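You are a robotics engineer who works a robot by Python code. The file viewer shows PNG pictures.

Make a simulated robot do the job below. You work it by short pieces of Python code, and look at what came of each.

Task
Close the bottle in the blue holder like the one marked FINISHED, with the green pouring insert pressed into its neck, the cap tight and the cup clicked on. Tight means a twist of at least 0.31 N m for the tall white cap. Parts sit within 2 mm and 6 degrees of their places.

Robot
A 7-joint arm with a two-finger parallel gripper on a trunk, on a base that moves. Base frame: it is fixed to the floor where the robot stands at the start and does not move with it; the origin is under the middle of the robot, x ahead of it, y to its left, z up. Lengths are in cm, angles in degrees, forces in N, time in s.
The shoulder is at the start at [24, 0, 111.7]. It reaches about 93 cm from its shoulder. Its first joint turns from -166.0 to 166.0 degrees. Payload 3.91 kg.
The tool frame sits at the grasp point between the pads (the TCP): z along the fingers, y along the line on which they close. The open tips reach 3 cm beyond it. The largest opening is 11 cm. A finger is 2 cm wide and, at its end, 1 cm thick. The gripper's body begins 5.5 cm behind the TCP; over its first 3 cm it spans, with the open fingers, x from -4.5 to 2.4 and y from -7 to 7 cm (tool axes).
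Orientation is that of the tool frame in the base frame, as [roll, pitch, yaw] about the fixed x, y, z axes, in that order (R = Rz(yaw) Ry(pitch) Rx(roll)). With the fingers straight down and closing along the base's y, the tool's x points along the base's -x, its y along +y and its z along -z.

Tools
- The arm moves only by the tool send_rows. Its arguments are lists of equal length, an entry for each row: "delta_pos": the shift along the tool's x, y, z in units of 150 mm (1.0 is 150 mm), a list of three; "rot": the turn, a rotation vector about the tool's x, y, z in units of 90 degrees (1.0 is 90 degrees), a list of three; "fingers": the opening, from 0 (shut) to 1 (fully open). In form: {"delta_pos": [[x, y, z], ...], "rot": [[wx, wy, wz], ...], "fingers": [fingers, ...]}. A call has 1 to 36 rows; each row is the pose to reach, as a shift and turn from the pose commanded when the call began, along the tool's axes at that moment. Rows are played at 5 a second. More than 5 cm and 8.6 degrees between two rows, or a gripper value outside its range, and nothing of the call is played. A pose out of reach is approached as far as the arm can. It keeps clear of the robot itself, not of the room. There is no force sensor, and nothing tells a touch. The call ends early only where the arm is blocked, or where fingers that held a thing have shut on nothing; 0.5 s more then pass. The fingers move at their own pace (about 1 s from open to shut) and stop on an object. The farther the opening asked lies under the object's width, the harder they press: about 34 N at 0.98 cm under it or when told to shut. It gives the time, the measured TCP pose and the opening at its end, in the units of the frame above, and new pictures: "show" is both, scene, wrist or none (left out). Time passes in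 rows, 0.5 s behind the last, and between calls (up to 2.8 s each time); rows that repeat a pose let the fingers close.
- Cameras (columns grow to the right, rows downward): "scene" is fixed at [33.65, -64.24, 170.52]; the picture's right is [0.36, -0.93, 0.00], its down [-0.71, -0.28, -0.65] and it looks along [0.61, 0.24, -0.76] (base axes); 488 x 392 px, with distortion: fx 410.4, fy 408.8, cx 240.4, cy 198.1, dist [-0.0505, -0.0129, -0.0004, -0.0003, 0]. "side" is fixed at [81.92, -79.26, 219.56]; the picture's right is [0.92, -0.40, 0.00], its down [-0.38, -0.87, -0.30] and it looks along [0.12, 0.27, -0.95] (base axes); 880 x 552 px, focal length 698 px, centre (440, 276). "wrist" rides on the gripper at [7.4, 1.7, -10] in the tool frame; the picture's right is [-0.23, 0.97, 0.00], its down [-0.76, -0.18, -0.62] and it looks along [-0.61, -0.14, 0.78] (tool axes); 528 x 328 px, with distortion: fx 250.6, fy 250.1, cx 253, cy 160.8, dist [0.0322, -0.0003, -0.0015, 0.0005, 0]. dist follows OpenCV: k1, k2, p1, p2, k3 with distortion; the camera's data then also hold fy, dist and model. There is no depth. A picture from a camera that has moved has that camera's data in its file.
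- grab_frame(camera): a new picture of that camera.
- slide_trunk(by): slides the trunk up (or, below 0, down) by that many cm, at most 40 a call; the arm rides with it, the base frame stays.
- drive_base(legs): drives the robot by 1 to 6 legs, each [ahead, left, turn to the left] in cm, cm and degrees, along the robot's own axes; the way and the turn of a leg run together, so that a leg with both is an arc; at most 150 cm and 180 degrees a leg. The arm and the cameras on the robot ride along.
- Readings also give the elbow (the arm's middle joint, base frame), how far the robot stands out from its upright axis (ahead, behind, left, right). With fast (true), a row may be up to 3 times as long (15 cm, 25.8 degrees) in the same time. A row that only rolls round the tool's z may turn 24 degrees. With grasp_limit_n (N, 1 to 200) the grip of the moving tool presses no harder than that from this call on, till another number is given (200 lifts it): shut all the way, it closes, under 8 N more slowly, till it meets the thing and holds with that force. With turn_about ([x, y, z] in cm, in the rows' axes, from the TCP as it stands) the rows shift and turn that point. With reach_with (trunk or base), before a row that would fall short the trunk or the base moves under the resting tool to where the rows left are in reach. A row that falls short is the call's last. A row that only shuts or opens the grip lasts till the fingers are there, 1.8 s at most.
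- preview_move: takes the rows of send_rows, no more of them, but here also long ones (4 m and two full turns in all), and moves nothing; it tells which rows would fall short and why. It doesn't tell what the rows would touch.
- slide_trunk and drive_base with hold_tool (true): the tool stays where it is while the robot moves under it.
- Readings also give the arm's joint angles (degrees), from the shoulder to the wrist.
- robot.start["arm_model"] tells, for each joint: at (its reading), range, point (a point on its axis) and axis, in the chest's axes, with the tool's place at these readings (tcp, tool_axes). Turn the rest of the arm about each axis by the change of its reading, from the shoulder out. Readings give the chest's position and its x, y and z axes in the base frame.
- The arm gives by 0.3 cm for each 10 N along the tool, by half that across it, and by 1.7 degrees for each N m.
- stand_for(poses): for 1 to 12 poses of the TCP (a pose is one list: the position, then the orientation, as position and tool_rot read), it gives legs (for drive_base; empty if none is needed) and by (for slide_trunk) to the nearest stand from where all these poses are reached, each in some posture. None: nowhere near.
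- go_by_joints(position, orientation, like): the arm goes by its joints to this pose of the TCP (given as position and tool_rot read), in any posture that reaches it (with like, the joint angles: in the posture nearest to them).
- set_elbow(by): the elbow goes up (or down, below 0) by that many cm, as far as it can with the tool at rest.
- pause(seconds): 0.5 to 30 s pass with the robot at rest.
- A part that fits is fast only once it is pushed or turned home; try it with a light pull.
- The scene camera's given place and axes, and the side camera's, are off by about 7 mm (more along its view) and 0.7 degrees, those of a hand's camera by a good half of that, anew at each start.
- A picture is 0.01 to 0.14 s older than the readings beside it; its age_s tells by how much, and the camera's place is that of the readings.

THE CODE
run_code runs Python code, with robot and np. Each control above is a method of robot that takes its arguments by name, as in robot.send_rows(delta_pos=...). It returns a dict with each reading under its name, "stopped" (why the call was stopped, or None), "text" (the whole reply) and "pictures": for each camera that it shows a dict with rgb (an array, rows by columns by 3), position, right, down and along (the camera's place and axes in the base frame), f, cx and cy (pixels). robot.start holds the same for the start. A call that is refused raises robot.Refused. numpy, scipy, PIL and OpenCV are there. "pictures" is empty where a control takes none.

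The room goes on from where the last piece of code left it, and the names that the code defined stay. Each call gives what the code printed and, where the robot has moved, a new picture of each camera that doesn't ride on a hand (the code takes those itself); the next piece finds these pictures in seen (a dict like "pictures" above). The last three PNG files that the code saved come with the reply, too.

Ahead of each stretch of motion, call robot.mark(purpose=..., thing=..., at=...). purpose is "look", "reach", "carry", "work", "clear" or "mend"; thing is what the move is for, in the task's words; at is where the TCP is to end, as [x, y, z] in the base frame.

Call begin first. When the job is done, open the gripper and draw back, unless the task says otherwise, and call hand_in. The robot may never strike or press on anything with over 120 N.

Request:
begin()

```text
The code runs in /workdir/runs/start0.
t: 0.0
position: [55.17, -6.95, 111.55]
tool_rot: [-180.0, -0.1, 180.0]
gripper_width: 11.0
joint angles: [77.2, 98.5, -57.9, 128.1, -62.2, 108.8, -121.9]
elbow: [34.65, -33.63, 118.72]
trunk travel left (down, up): [-63.2, 5.1]
robot x, y, heading: [-0.14, 0.27, -0.2]
stands out: [60.1, 34.0, 34.0, 40.4]
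chest position: [13.99, -0.03, 111.67]
chest axes: [[1.0, 0.0, 0.0], [0.0, 1.0, 0.0], [0.0, 0.0, 1.0]]
at 0 s; pictures: scene, side
```

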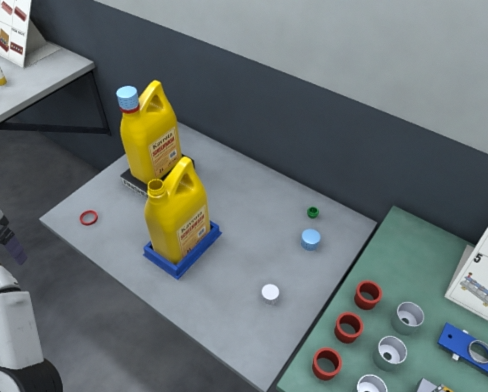

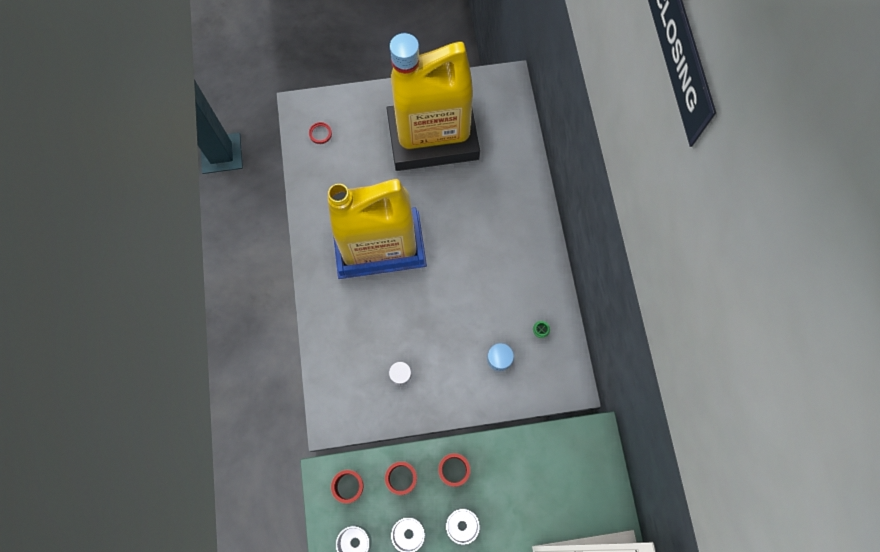

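```python
from PIL import Image
import cv2
print(robot.start.keys())
print(robot.start['text'])
print(robot.start['arm_model'])
P=robot.start['pictures']
for k,v in P.items():
    print(k,{a:b for a,b in v.items() if a!='rgb'})
def crop(img,box,s,name):
    im=Image.fromarray(img).crop(box); im=im.resize((im.width*s,im.height*s),Image.BICUBIC); im.save(name); return im
crop(P['scene']['rgb'],(60,60,260,300),5,'a.png')
crop(P['side']['rgb'],(290,20,510,300),4,'b.png')
w=robot.grab_frame(camera='wrist')
print({a:b for a,b in w['pictures']['wrist'].items() if a!='rgb'})
crop(w['pictures']['wrist']['rgb'],(0,0,528,328),2,'c.png')
```

```text
dict_keys(['stopped', 'text', 't', 'position', 'tool_rot', 'gripper_width', 'joint angles', 'elbow', 'trunk travel left (down, up)', 'robot x, y, heading', 'stands out', 'chest position', 'chest axes', 'pictures', 'arm_model'])
t: 0.0
position: [55.17, -6.95, 111.55]
tool_rot: [-180.0, -0.1, 180.0]
gripper_width: 11.0
joint angles: [77.2, 98.5, -57.9, 128.1, -62.2, 108.8, -121.9]
elbow: [34.65, -33.63, 118.72]
trunk travel left (down, up): [-63.2, 5.1]
robot x, y, heading: [-0.14, 0.27, -0.2]
stands out: [60.1, 34.0, 34.0, 40.4]
chest position: [13.99, -0.03, 111.67]
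chest axes: [[1.0, 0.0, 0.0], [0.0, 1.0, 0.0], [0.0, 0.0, 1.0]]
{'at': [77.18, 98.53, -57.85, 128.13, -62.19, 108.8, -121.89], 'range': [[-164.0, 164.0], [-66.0, 124.0], [-147.0, 147.0], [2.0, 147.0], [-164.0, 164.0], [-115.0, 115.0], [-172.0, 172.0]], 'point': [[10.0, 0.0, 10.0], [10.0, 0.0, 0.0], [12.37, -10.41, 1.6], [20.75, -33.78, 7.2], [28.88, -26.62, 12.47], [41.12, -6.95, 20.36], [41.12, -6.95, 13.36]], 'axis': [[0.0, 0.0, -1.0], [-0.9751, -0.2218, 0.0], [0.2194, -0.9643, 0.1484], [-0.5467, 0.0045, 0.8373], [0.5002, 0.8037, 0.3223], [-0.849, 0.5284, 0.0], [0.0, 0.0, -1.0]], 'slides': [False, False, False, False, False, False, False], 'tcp': [41.12, -6.95, -0.14], 'tool_axes': [[-1.0, 0.0001, 0.0], [0.0001, 1.0, 0.0], [0.0, 0.0, -1.0]]}
scene {'position': array([ 33.65, -64.24, 170.52]), 'right': array([ 0.3647, -0.9311,  0.    ]), 'down': array([-0.7077, -0.2771, -0.6499]), 'along': array([ 0.6052,  0.237 , -0.76  ]), 'f': 410.4, 'cx': 240.4, 'cy': 198.1, 'fy': 408.8, 'dist': array([-0.0505, -0.0129, -0.0004, -0.0003,  0.    ]), 'model': 'radial', 'age_s': 0.084}
wrist {'position': array([ 47.86,  -5.22, 121.67]), 'right': array([ 2.270e-01,  9.739e-01, -5.000e-04]), 'down': array([ 0.7615, -0.1772,  0.6235]), 'along': array([ 0.6071, -0.1418, -0.7819]), 'f': 250.6, 'cx': 253.0, 'cy': 160.8, 'fy': 250.1, 'dist': array([ 0.0322, -0.0003, -0.0015,  0.0005,  0.    ]), 'model': 'radial', 'age_s': 0.046}
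side {'position': array([ 81.92, -79.26, 219.56]), 'right': array([ 0.9159, -0.4015,  0.    ]), 'down': array([-0.3831, -0.8739, -0.2992]), 'along': array([ 0.1201,  0.274 , -0.9542]), 'f': 698.5, 'cx': 440.0, 'cy': 276.0, 'age_s': 0.102}
{'position': array([ 47.86,  -5.22, 121.67]), 'right': array([ 2.270e-01,  9.739e-01, -5.000e-04]), 'down': array([ 0.7615, -0.1772,  0.6235]), 'along': array([ 0.6071, -0.1418, -0.7819]), 'f': 250.6, 'cx': 253.0, 'cy': 160.8, 'fy': 250.1, 'dist': array([ 0.0322, -0.0003, -0.0015,  0.0005,  0.    ]), 'model': 'radial', 'age_s': 0.046}
at 0 s; pictures: a.png, b.png, c.png
```

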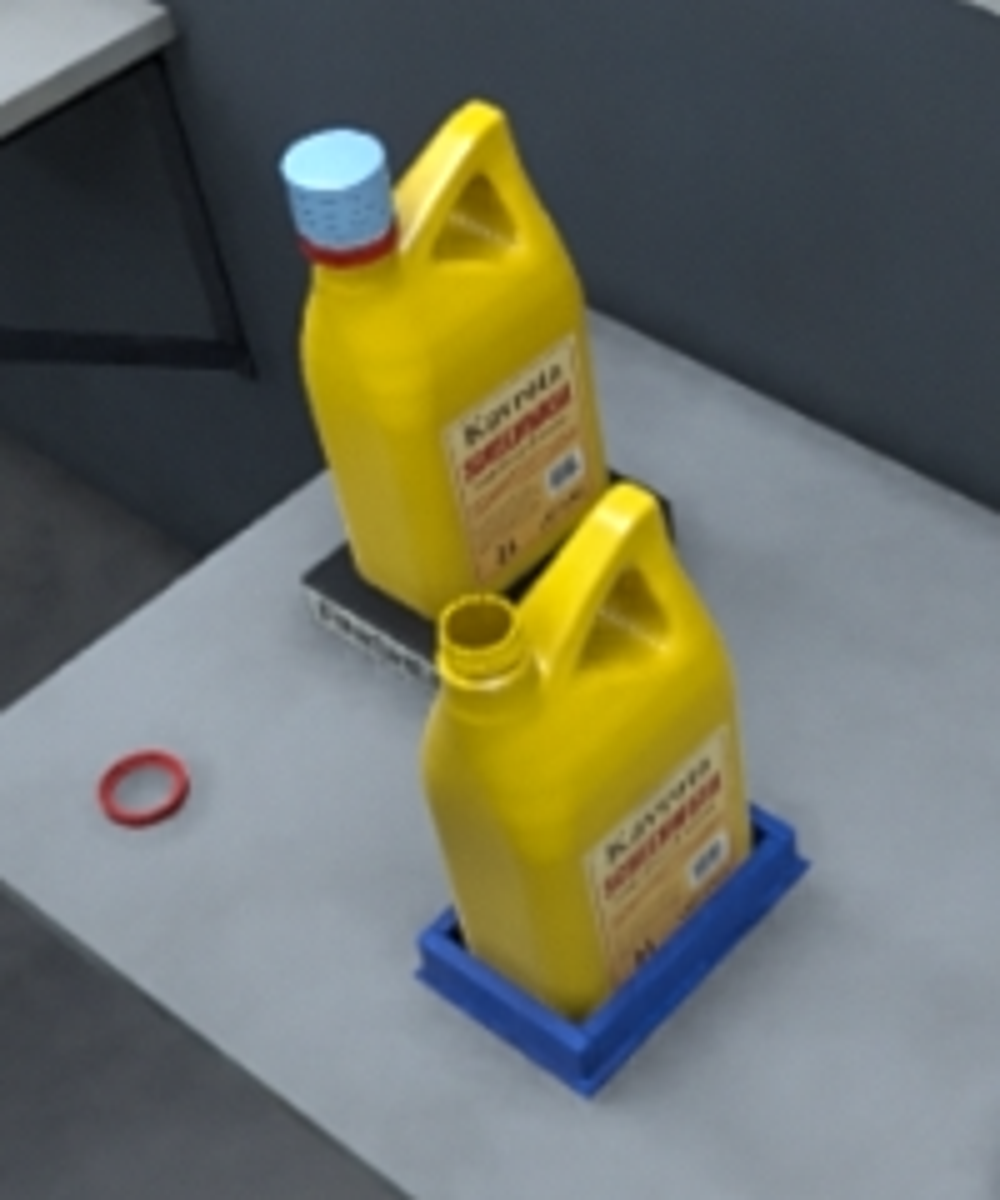

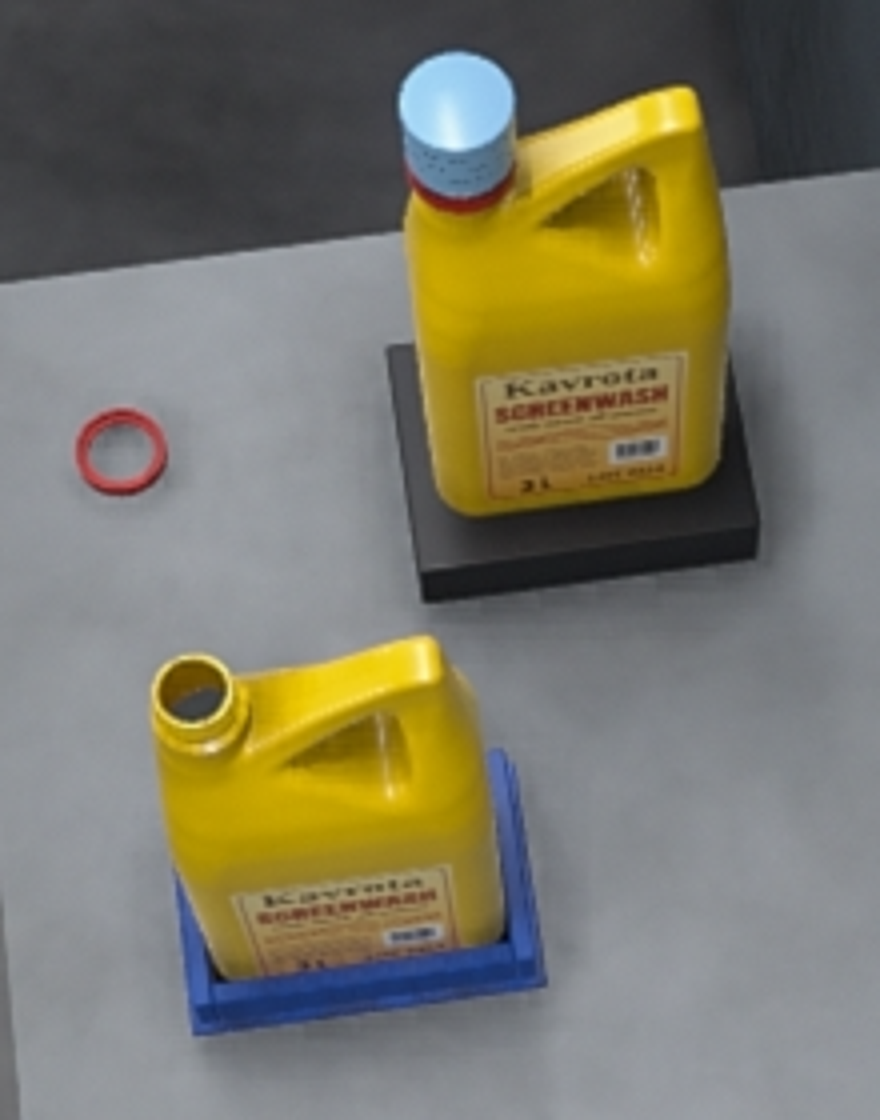

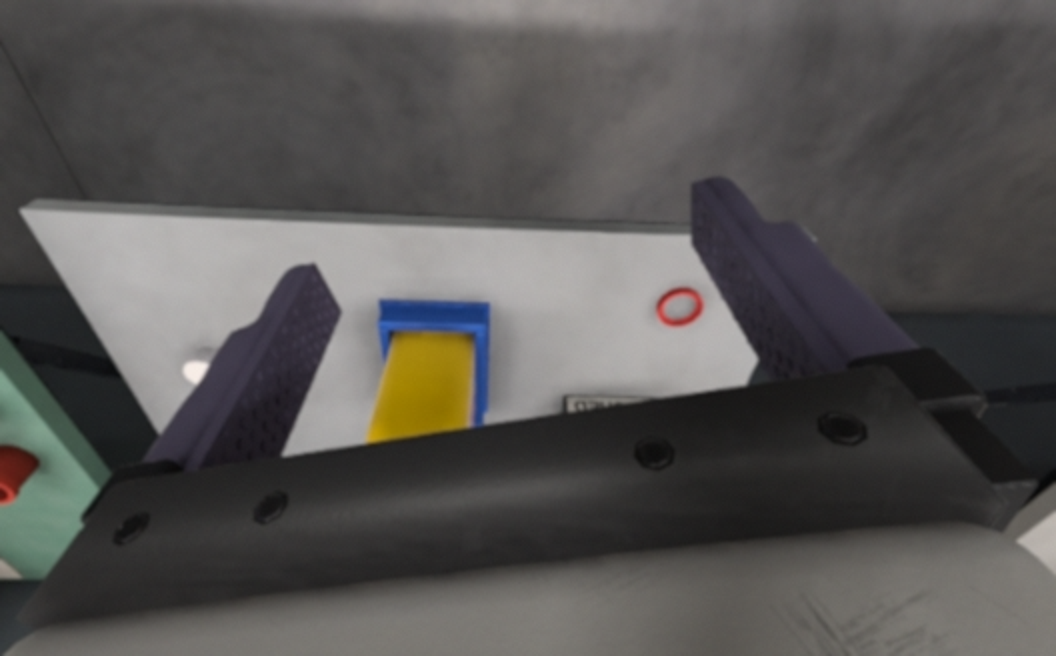

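```python
from scipy.spatial.transform import Rotation as Rot
from scipy.optimize import least_squares
W0=w['pictures']['wrist']
def camR(c): 
    M=np.array([c['right'],c['down'],c['along']],float)
    U,S,Vt=np.linalg.svd(M); return U@Vt
def K(c): return np.array([[c['f'],0,c['cx']],[0,c.get('fy',c['f']),c['cy']],[0,0,1.]])
def D(c): return np.array(c.get('dist',np.zeros(5)),float)
def proj(c,X):
    X=np.atleast_2d(np.array(X,float)); Y=(X-c['position'])@camR(c).T
    p,_=cv2.projectPoints(Y.reshape(-1,1,3),np.zeros(3),np.zeros(3),K(c),D(c)); return p.reshape(-1,2)
def ray(c,uv):
    p=cv2.undistortPoints(np.array(uv,float).reshape(-1,1,2),K(c),D(c)).reshape(2)
    d=camR(c).T@np.array([p[0],p[1],1]); return np.array(c['position'],float),d/np.linalg.norm(d)
def onz(c,uv,z):
    o,d=ray(c,uv); return o+d*(z-o[2])/d[2]
def tri(*obs):
    A=np.zeros((3,3));b=np.zeros(3);rs=[ray(c,uv) for c,uv in obs]
    for o,d in rs:
        M=np.eye(3)-np.outer(d,d);A+=M;b+=M@o
    X=np.linalg.solve(A,b)
    return X.round(2),[round(float(np.linalg.norm(np.cross(X-o,d))),2) for o,d in rs]
def tiles(items,name,s=10,h=24,cols=4):
    ims=[]
    for img,(u,v) in items:
        u=int(round(u));v=int(round(v))
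        im=Image.fromarray(img).crop((u-h,v-h,u+h,v+h)).resize((2*h*s,2*h*s),Image.BICUBIC); ims.append(im)
    rows=(len(ims)+cols-1)//cols
    out=Image.new('RGB',(cols*2*h*s,rows*2*h*s))
    for i,im in enumerate(ims): out.paste(im,((i%cols)*2*h*s,(i//cols)*2*h*s))
    out.save(name)
S=P['scene'];D2=P['side']
tiles([(S['rgb'],p) for p in [(89,218),(313,213),(270,294),(311,239)]]+[(D2['rgb'],p) for p in [(320,133),(541,329),(400,373),(500,356)]],'a.png',s=9,h=20)
tiles([(S['rgb'],p) for p in [(156,190),(128,100)]]+[(D2['rgb'],p) for p in [(339,197),(405,53)]],'b.png',s=10,h=24,cols=2)
for n,a,b in [('ring',(88.7,217),(320.5,132.5)),('ins',(313,211),(541.5,329)),('cap',(270.5,291),(400,372.5)),('cup',(311,236),(500.5,355.5)),('neck',(155.7,185),(338.5,192.5)),('fin cup',(127,92),(404.5,45)),('corner1',(40,219),(277,93)),('corner2',(376,223),(600,406)),('c3',(265,391),(309,450))]:
    print(n,tri((S,a),(D2,b)))
print(tri((S,(88.7,217)),(D2,(320.5,132.5)),(W0,(340,153.5))))
print(tri((S,(265,391)),(D2,(309,450)),(W0,(10,104.5))))
```

```text
ring (array([88.95,  8.05, 70.37]), [0.03, 0.03])
ins (array([115.99, -56.38,  71.18]), [0.19, 0.19])
cap (array([ 84.11, -53.13,  73.07]), [0.19, 0.19])
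cup (array([105.02, -58.39,  73.24]), [0.17, 0.17])
neck (array([ 86.19, -22.53, 100.23]), [0.02, 0.02])
fin cup (array([108.42,  -2.33, 106.5 ]), [0.17, 0.17])
corner1 (array([83.11, 22.96, 69.35]), [0.09, 0.09])
corner2 (array([120.69, -76.01,  68.47]), [0.35, 0.35])
c3 (array([ 60.63, -59.97,  70.39]), [0.21, 0.21])
(array([88.73,  7.18, 71.82]), [0.5, 0.17, 0.37])
(array([ 60.4 , -60.18,  72.06]), [0.39, 0.47, 0.31])
at 0 s; pictures: a.png, b.png
```

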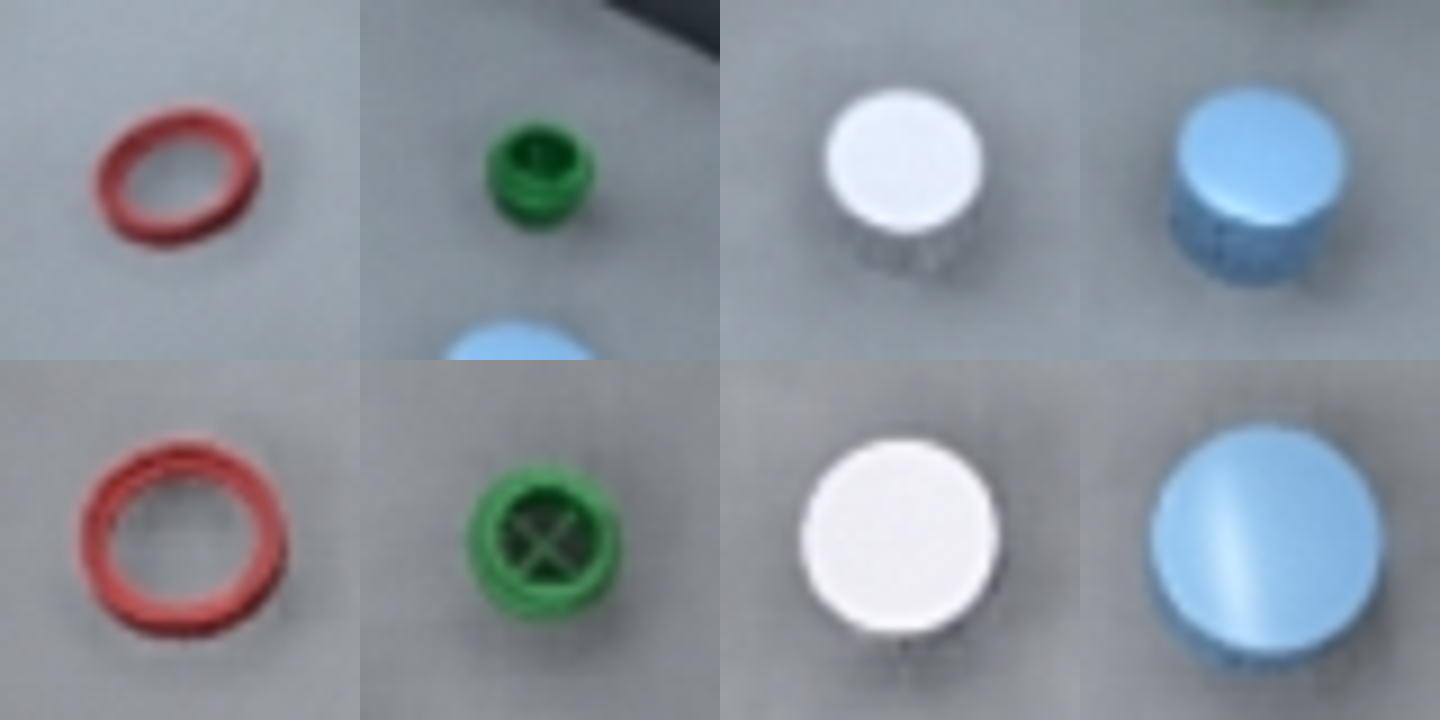

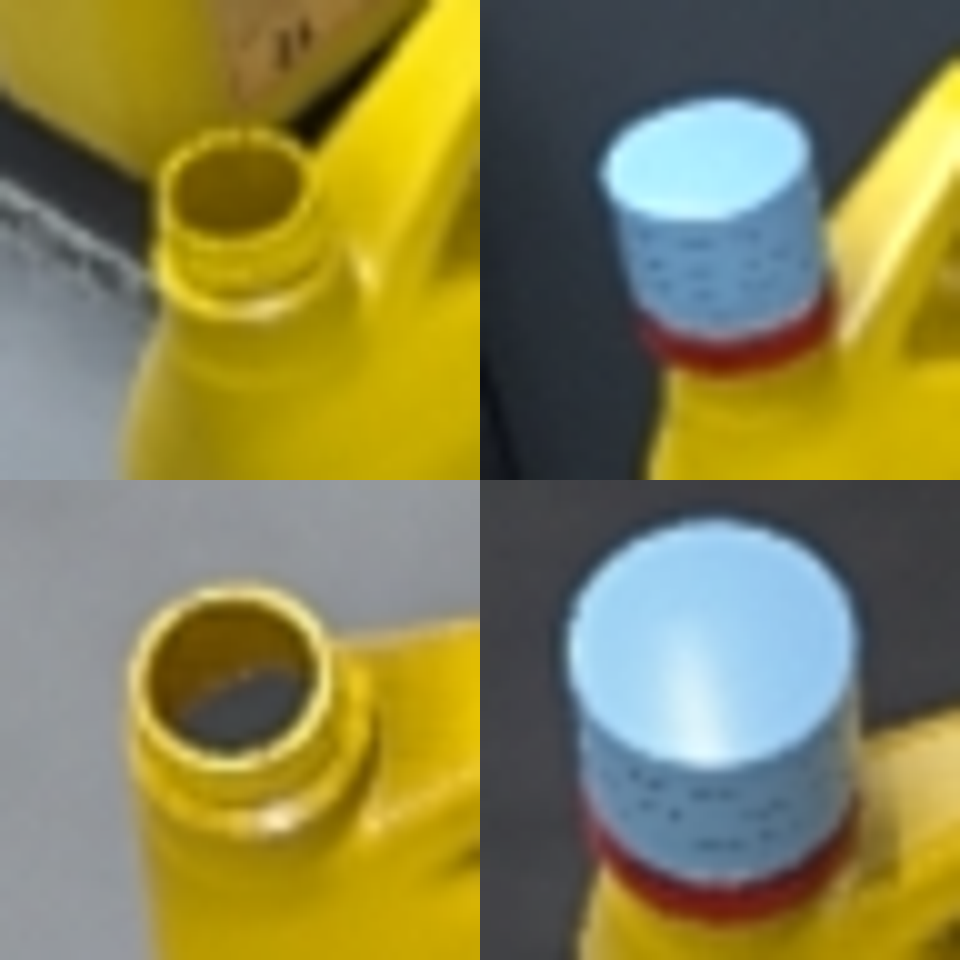

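```python
print('post',onz(D2,(220,152),0),onz(D2,(241,167),0))
print('handle top',tri((S,(186,159.5)),(D2,(395,185))))
print('holder corners',tri((S,(177.5,279)),(D2,(338,278))),tri((S,(221.5,232.5)),(D2,(427,266))))
poses=[[88.7,7.5,74,180,0,164],[88.7,7.5,95,180,0,164],[86.2,-22.5,102,180,0,164],[86.2,-22.5,115,180,0,164],[116,-56.4,74,180,0,164],[116,-56.4,90,180,0,164],[84,-53,74,180,0,164],[105,-58.4,74,180,0,164]]
r=robot.stand_for(poses=poses);print(r['text'])
AM=robot.start['arm_model']
def fk(q):
    T=np.eye(4)
    for i in range(7):
        a=np.array(AM['axis'][i]);a=a/np.linalg.norm(a);p=np.array(AM['point'][i])
        R=Rot.from_rotvec(a*np.radians(q[i]-AM['at'][i])).as_matrix()
        Ti=np.eye(4);Ti[:3,:3]=R;Ti[:3,3]=p-R@p;T=T@Ti
        if i==3: Wr=(T@np.r_[AM['point'][5],1])[:3]
    E=np.eye(4);E[:3,:3]=np.array(AM['tool_axes']).T;E[:3,3]=AM['tcp']
    return T@E,Wr
for q4 in [2,10,20,30,45,60,90,120,135,147]:
    q=list(AM['at']);q[3]=q4;print(q4,np.linalg.norm(fk(q)[1]-[10,0,0]))
im=Image.fromarray(np.clip((W0['rgb']/255.)**0.6*255,0,255).astype(np.uint8)).resize((1056,656),Image.BICUBIC);im.save('a.png')
im=Image.fromarray(np.clip((S['rgb']/255.)**0.6*255,0,255).astype(np.uint8)).resize((976,784),Image.BICUBIC);im.save('b.png')
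```

```text
post [57.47100062 56.12084254  0.        ] [62.31543597 47.70162315  0.        ]
handle top (array([ 96.39, -25.32, 100.24]), [0.0, 0.0])
holder corners (array([ 79.62, -27.69,  70.48]), [0.03, 0.03]) (array([ 99.05, -32.68,  69.7 ]), [0.19, 0.19])
legs: [[45.0, -30.0, 0.0]]
by: -10.0
2 72.10616195401923
10 72.33501797001061
20 72.12554575047153
30 71.36715458352452
45 69.2141028028618
60 65.87677854968196
90 55.89700900111245
120 42.10795079364381
135 34.0701026072217
147 27.21314445988759
at 0 s; pictures: scene, side, a.png, b.png
```

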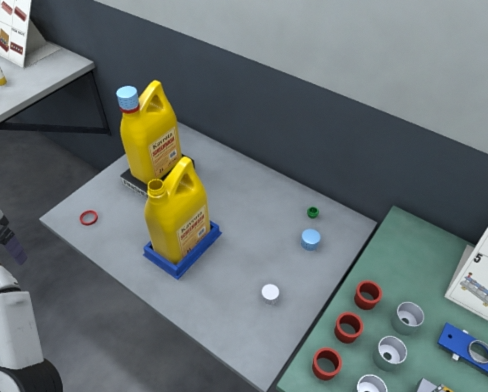

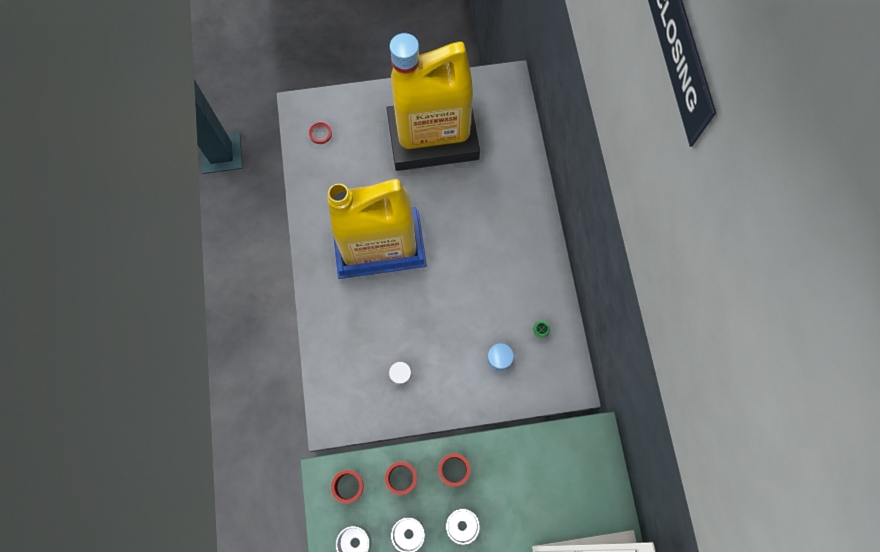

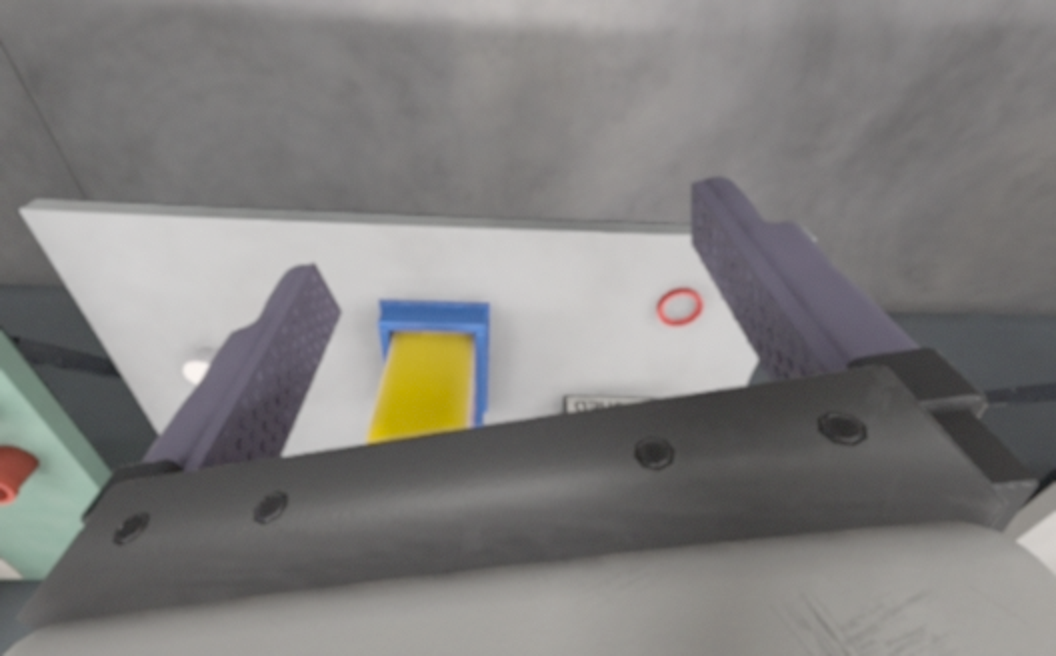

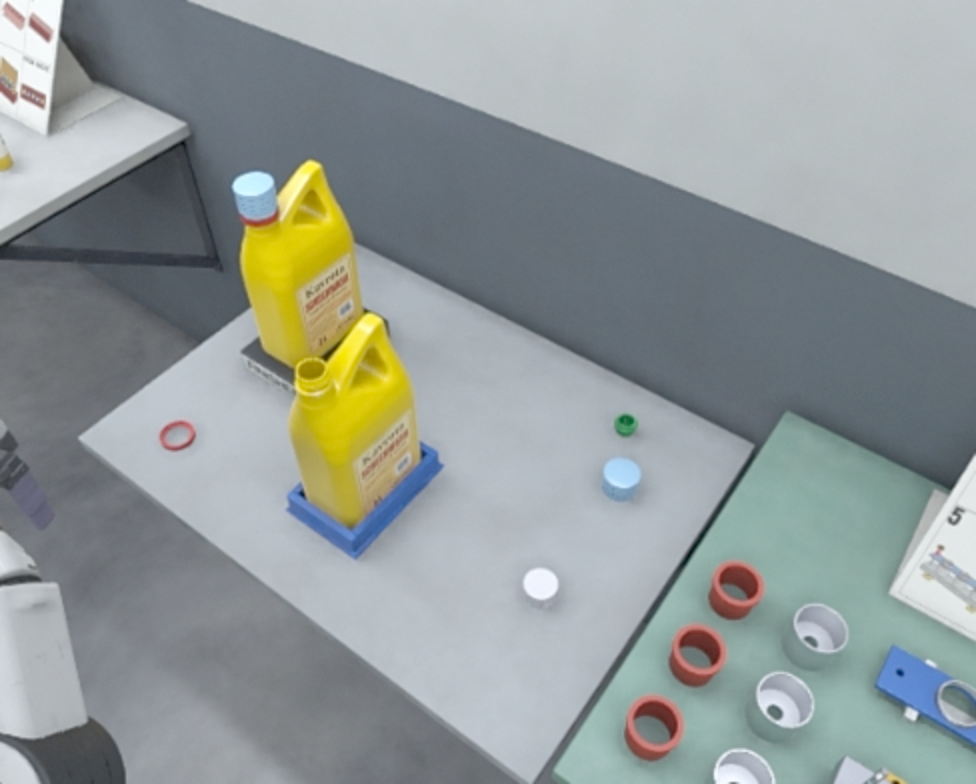

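```python
from scipy.spatial.transform import Slerp
from scipy.interpolate import CubicSpline, PchipInterpolator
def Rof(rpy): return Rot.from_euler('xyz',rpy,degrees=True).as_matrix()
def Rdown(yaw): return Rof([180,0,yaw])
cmd={'p':np.array([55.14,-6.95,111.55]),'R':Rdown(180),'yaw':180.,'f':1.0}
LOG=[];SH={}
def shot(name,r=None):
    g=robot.grab_frame(camera='wrist')
    r=r or LAST
    SH[name]={'c':g['pictures']['wrist'],'p':np.array(r['position']),'R':Rof(r['tool_rot']),'w':r['gripper_width'],'cp':cmd['p'].copy(),'cR':cmd['R'].copy()}
    for k in ('scene','side'): SH[name][k]=robot.grab_frame(camera=k)['pictures'][k]
    return SH[name]
LAST=robot.start
shot('start')
def plan(wps,yaw=None,f=None,step=4.0,rstep=7.5,nmin=2,blend=4.0,fwin=(0,1),ywin=(0,1)):
    pts=[cmd['p']]+[np.array(p,float) for p in wps]
    path=[pts[0]]
    for i in range(1,len(pts)-1):
        a,b,c=pts[i-1],pts[i],pts[i+1]
        la,lc=np.linalg.norm(a-b),np.linalg.norm(c-b)
        A=b+(a-b)/la*min(blend,la*.5);C=b+(c-b)/lc*min(blend,lc*.5)
        for t in np.linspace(0,1,12): path.append((1-t)**2*A+2*t*(1-t)*b+t*t*C)
    path.append(pts[-1]);path=np.array(path)
    s=np.r_[0,np.cumsum(np.linalg.norm(np.diff(path,axis=0),axis=1)+1e-9)];L=s[-1]
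    yaw=cmd['yaw'] if yaw is None else yaw; f=cmd['f'] if f is None else f
    dy=yaw-cmd['yaw']
    n=int(max(nmin,np.ceil(L/step*1.3),np.ceil(abs(dy)/rstep*1.3/(ywin[1]-ywin[0]))))
    tt=(np.arange(n)+.5)/n; v=np.minimum(1,np.minimum(tt,1-tt)/0.22); u=np.cumsum(v)/v.sum()
    out=[]
    for x in u:
        p=np.array([np.interp(x*L,s,path[:,k]) for k in range(3)])
        xf=np.clip((x-fwin[0])/(fwin[1]-fwin[0]),0,1);xy=np.clip((x-ywin[0])/(ywin[1]-ywin[0]),0,1)
        out.append((p,cmd['yaw']+dy*xy,cmd['f']+(f-cmd['f'])*xf))
    return out
def torows(seq):
    R0=cmd['R']
    return dict(delta_pos=[(R0.T@(p-cmd['p'])/15).tolist() for p,y,f in seq],
                rot=[(Rot.from_matrix(R0.T@Rdown(y)).as_rotvec(degrees=True)/90).tolist() for p,y,f in seq],
                fingers=[float(np.clip(f,0,1)) for p,y,f in seq])
def report(r):
    e=np.array(r['position'])-cmd['p']; er=Rot.from_matrix(Rof(r['tool_rot'])@cmd['R'].T).as_rotvec(degrees=True)
    print('t',r['t'],'stopped',r['stopped'],'pos',r['position'],'err',e.round(2),'roterr',er.round(2),'w',r['gripper_width'],'\n  q',r['joint angles'],'elbow',r['elbow'],'chest',r['chest position'])
def run(seq,**kw):
    global LAST
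    r=robot.send_rows(**torows(seq),**kw);LAST=r
    p,y,f=seq[-1];cmd.update(p=np.array(p,float),yaw=y,R=Rdown(y),f=f)
    LOG.append((dict(cmd),r['position'],r['tool_rot'],r['joint angles'],r['chest position']))
    report(r)
    if r['stopped']: print(r['text'])
    return r
def show(name,fn='c.png',s=2,box=(0,0,528,328)): crop(SH[name]['c']['rgb'],box,s,fn)
sq=plan([[80,5,98],[88.4,7.0,86]],yaw=164,f=8/11,blend=12)
print(len(sq),robot.preview_move(**torows(sq))['text'])
for p in ([88.7,7.2,74],[86,-22.5,109],[86,-22.5,102]):
    print(robot.preview_move(**torows([(np.array(p),164,1)]))['text'])
s=SH['start']
for X in [(1,-5.5,3),(-1,-5.5,3),(1,5.5,3),(-1,5.5,3)]:
    print(X,proj(s['c'],s['p']+s['R']@np.array(X)))
tiles([(s['c']['rgb'],(150,150)),(s['c']['rgb'],(360,110))],'a.png',s=10,h=36,cols=2)
```

```text
15 every row is in reach
every row is in reach
every row is in reach
every row is in reach
(1, -5.5, 3) [[159.5977285  125.86447124]]
(-1, -5.5, 3) [[173.71977086 151.91869051]]
(1, 5.5, 3) [[348.33528883  85.390039  ]]
(-1, 5.5, 3) [[348.02606931 117.70211591]]
at 0 s; pictures: scene, side, a.png
```

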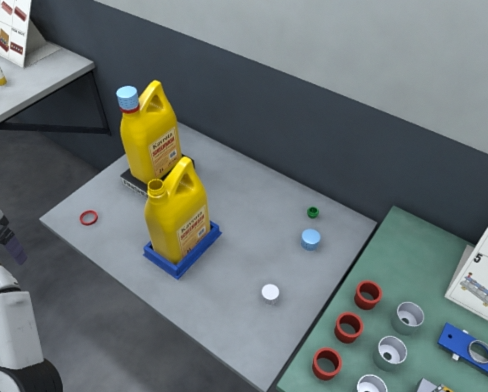

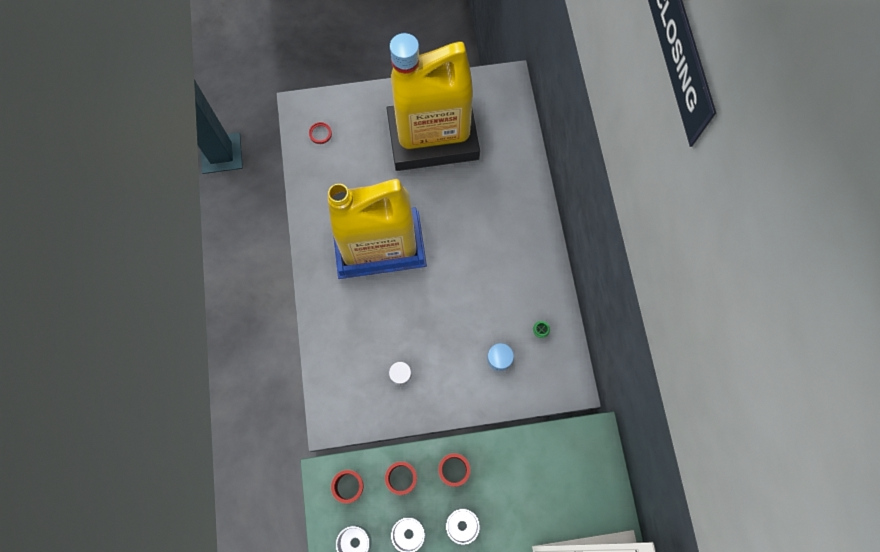

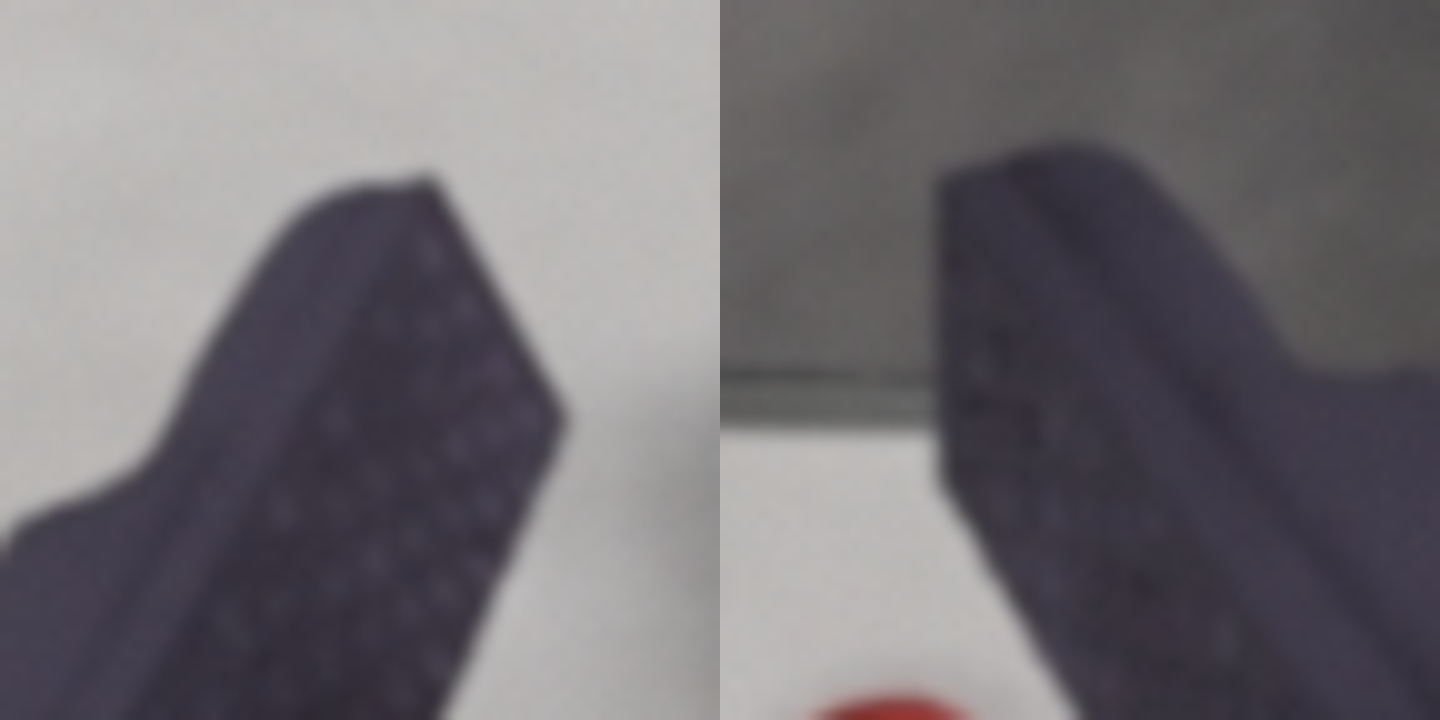

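```python
robot.mark(purpose='reach',thing='red ring',at=[88.6,7.1,74.5])
sq=plan([[82,5.5,96],[88.4,7.0,82]],yaw=164,f=8/11,blend=12)
run(sq);shot('ring1');show('ring1')
```

```text
t 3.6 stopped None pos [88.33, 7.12, 81.95] err [-0.07  0.12 -0.05] roterr [-0.04  0.22  0.1 ] w 8.13 
  q [24.0, 87.1, -101.1, 61.2, -87.0, 79.0, -127.0] elbow [58.25, -11.69, 109.15] chest [13.99, -0.03, 111.71]
at 4 s; pictures: scene, side, c.png
```

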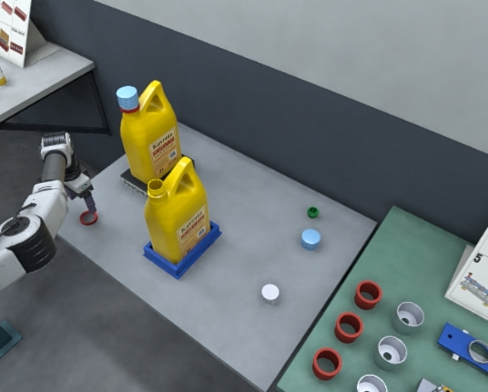

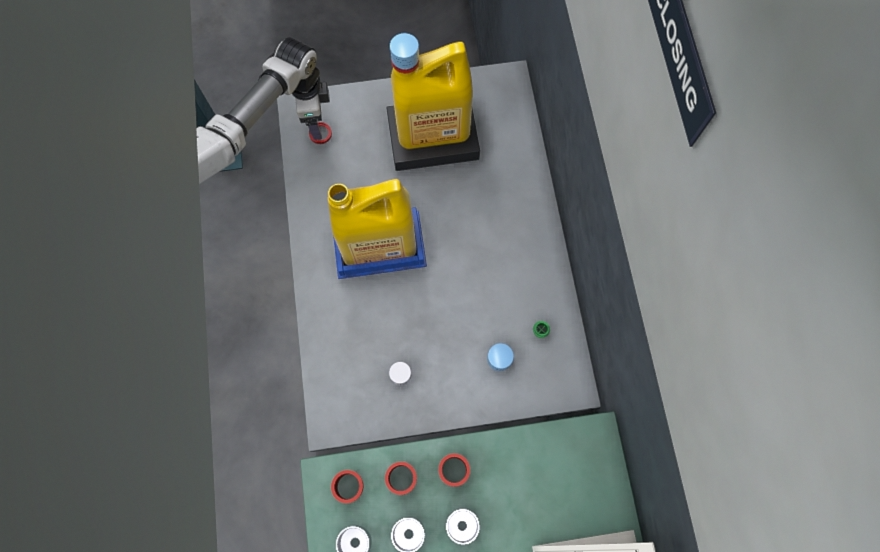

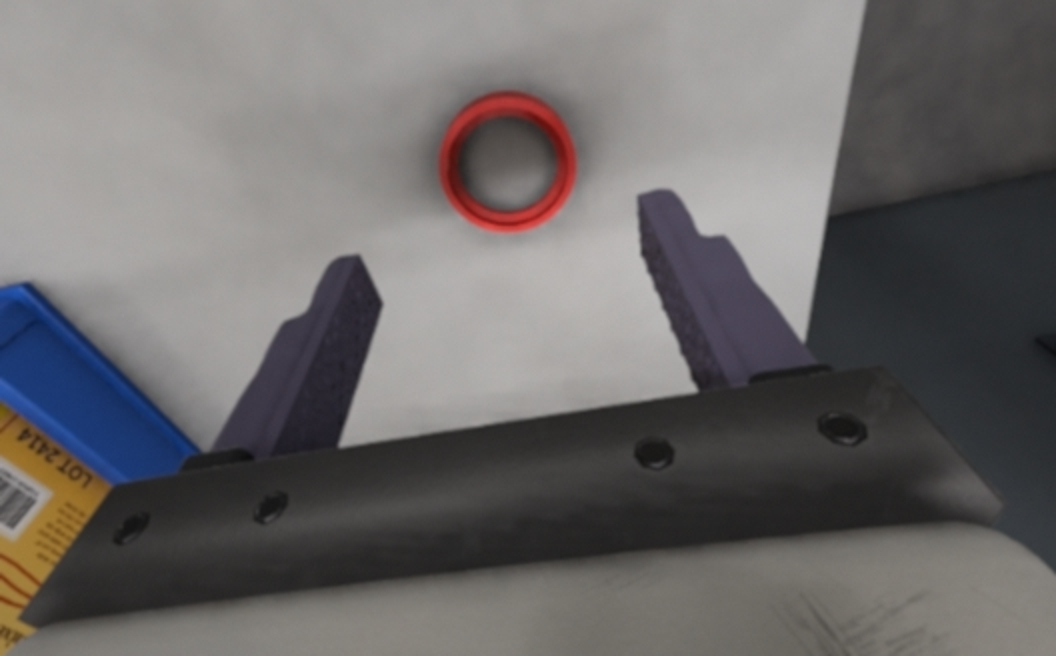

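```python
def avg(cam,n=6):
    return np.mean([robot.grab_frame(camera=cam)['pictures'][cam]['rgb'].astype(float) for _ in range(n)],0).round().astype(np.uint8)
s=SH['ring1']
s['c']['rgb']=avg('wrist')
tiles([(s['c']['rgb'],(254,81)),(s['c']['rgb'],(175,150)),(s['c']['rgb'],(335,120))],'a.png',s=6,h=42,cols=3)
tiles([(s['scene']['rgb'],(85,200)),(s['side']['rgb'],(315,125)),(SH['start']['c']['rgb'],(340,153))],'b.png',s=10,h=26,cols=3)
crop(SH['start']['c']['rgb'],(180,140,340,230),9,'c.png')
```

```text
at 4 s; pictures: a.png, b.png, c.png
```

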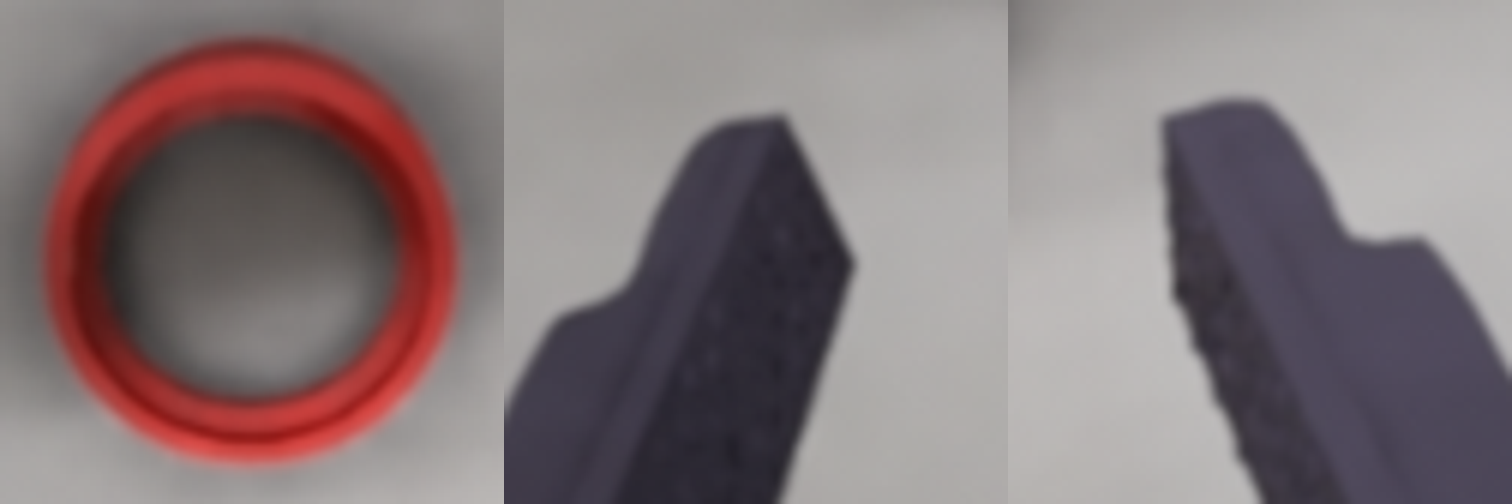

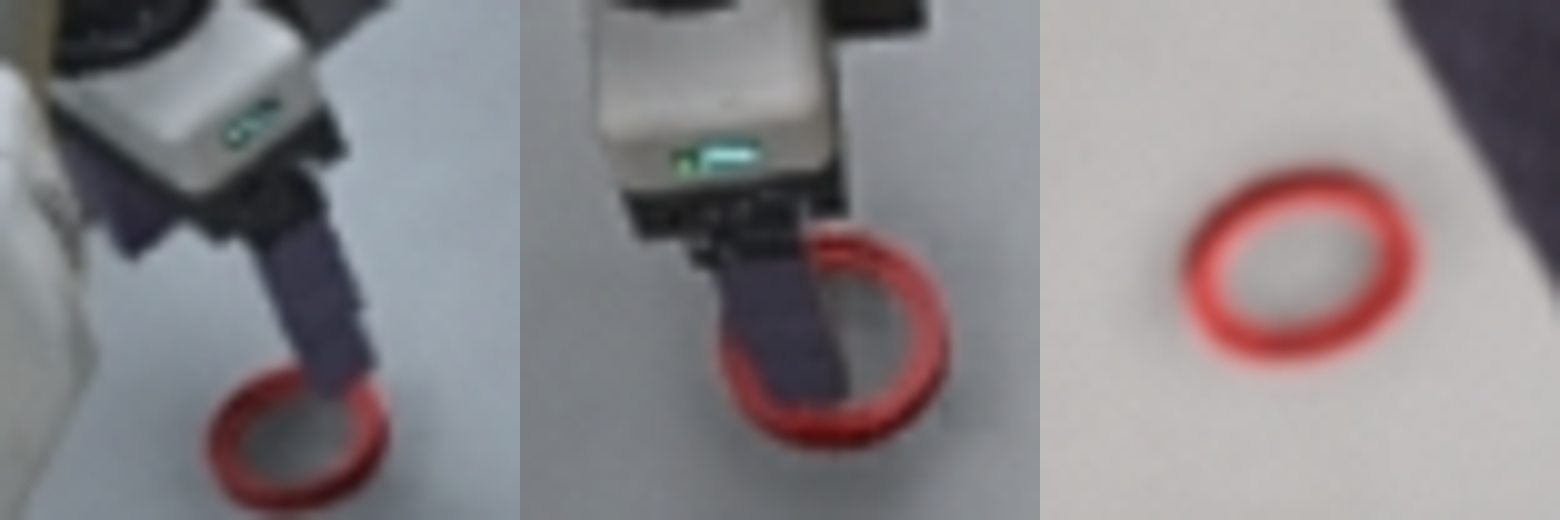

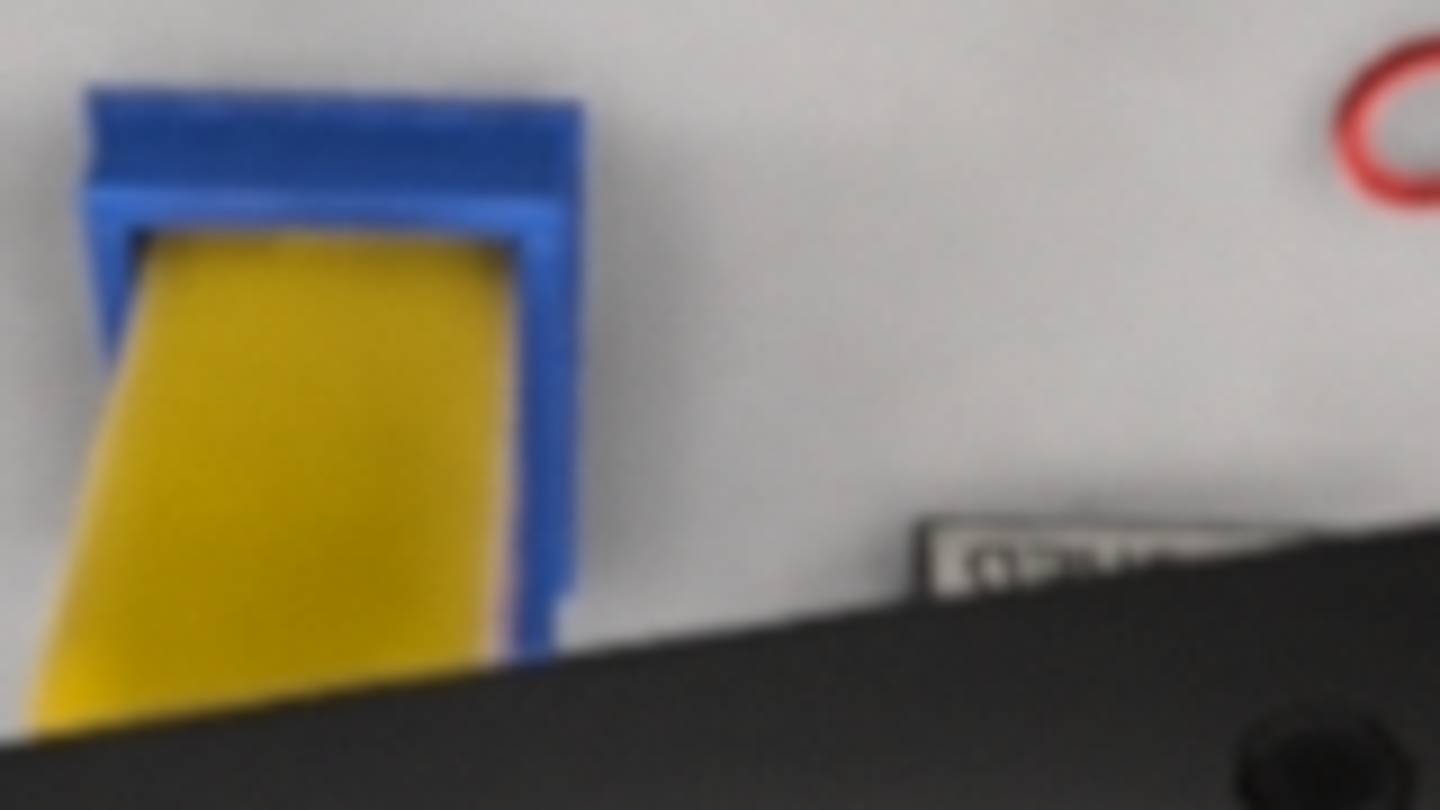

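```python
SA=avg('scene');DA=avg('side')
tiles([(S['rgb'],(42,219)),(SA,(374,223)),(SA,(178,275)),(SA,(219,230)),(SA,(146,252)),(SA,(124,179)),
       (DA,(279,94)),(DA,(598,405)),(DA,(311,448)),(DA,(525,62)),(DA,(340,274)),(DA,(424,263)),
       (SH['start']['c']['rgb'],(14,104)),(s['c']['rgb'],(12,148)),(DA,(416,210)),(DA,(389,109)),(DA,(396,166)),(DA,(478,155))],'a.png',s=10,h=12,cols=6)
```

```text
at 4 s; pictures: a.png
```

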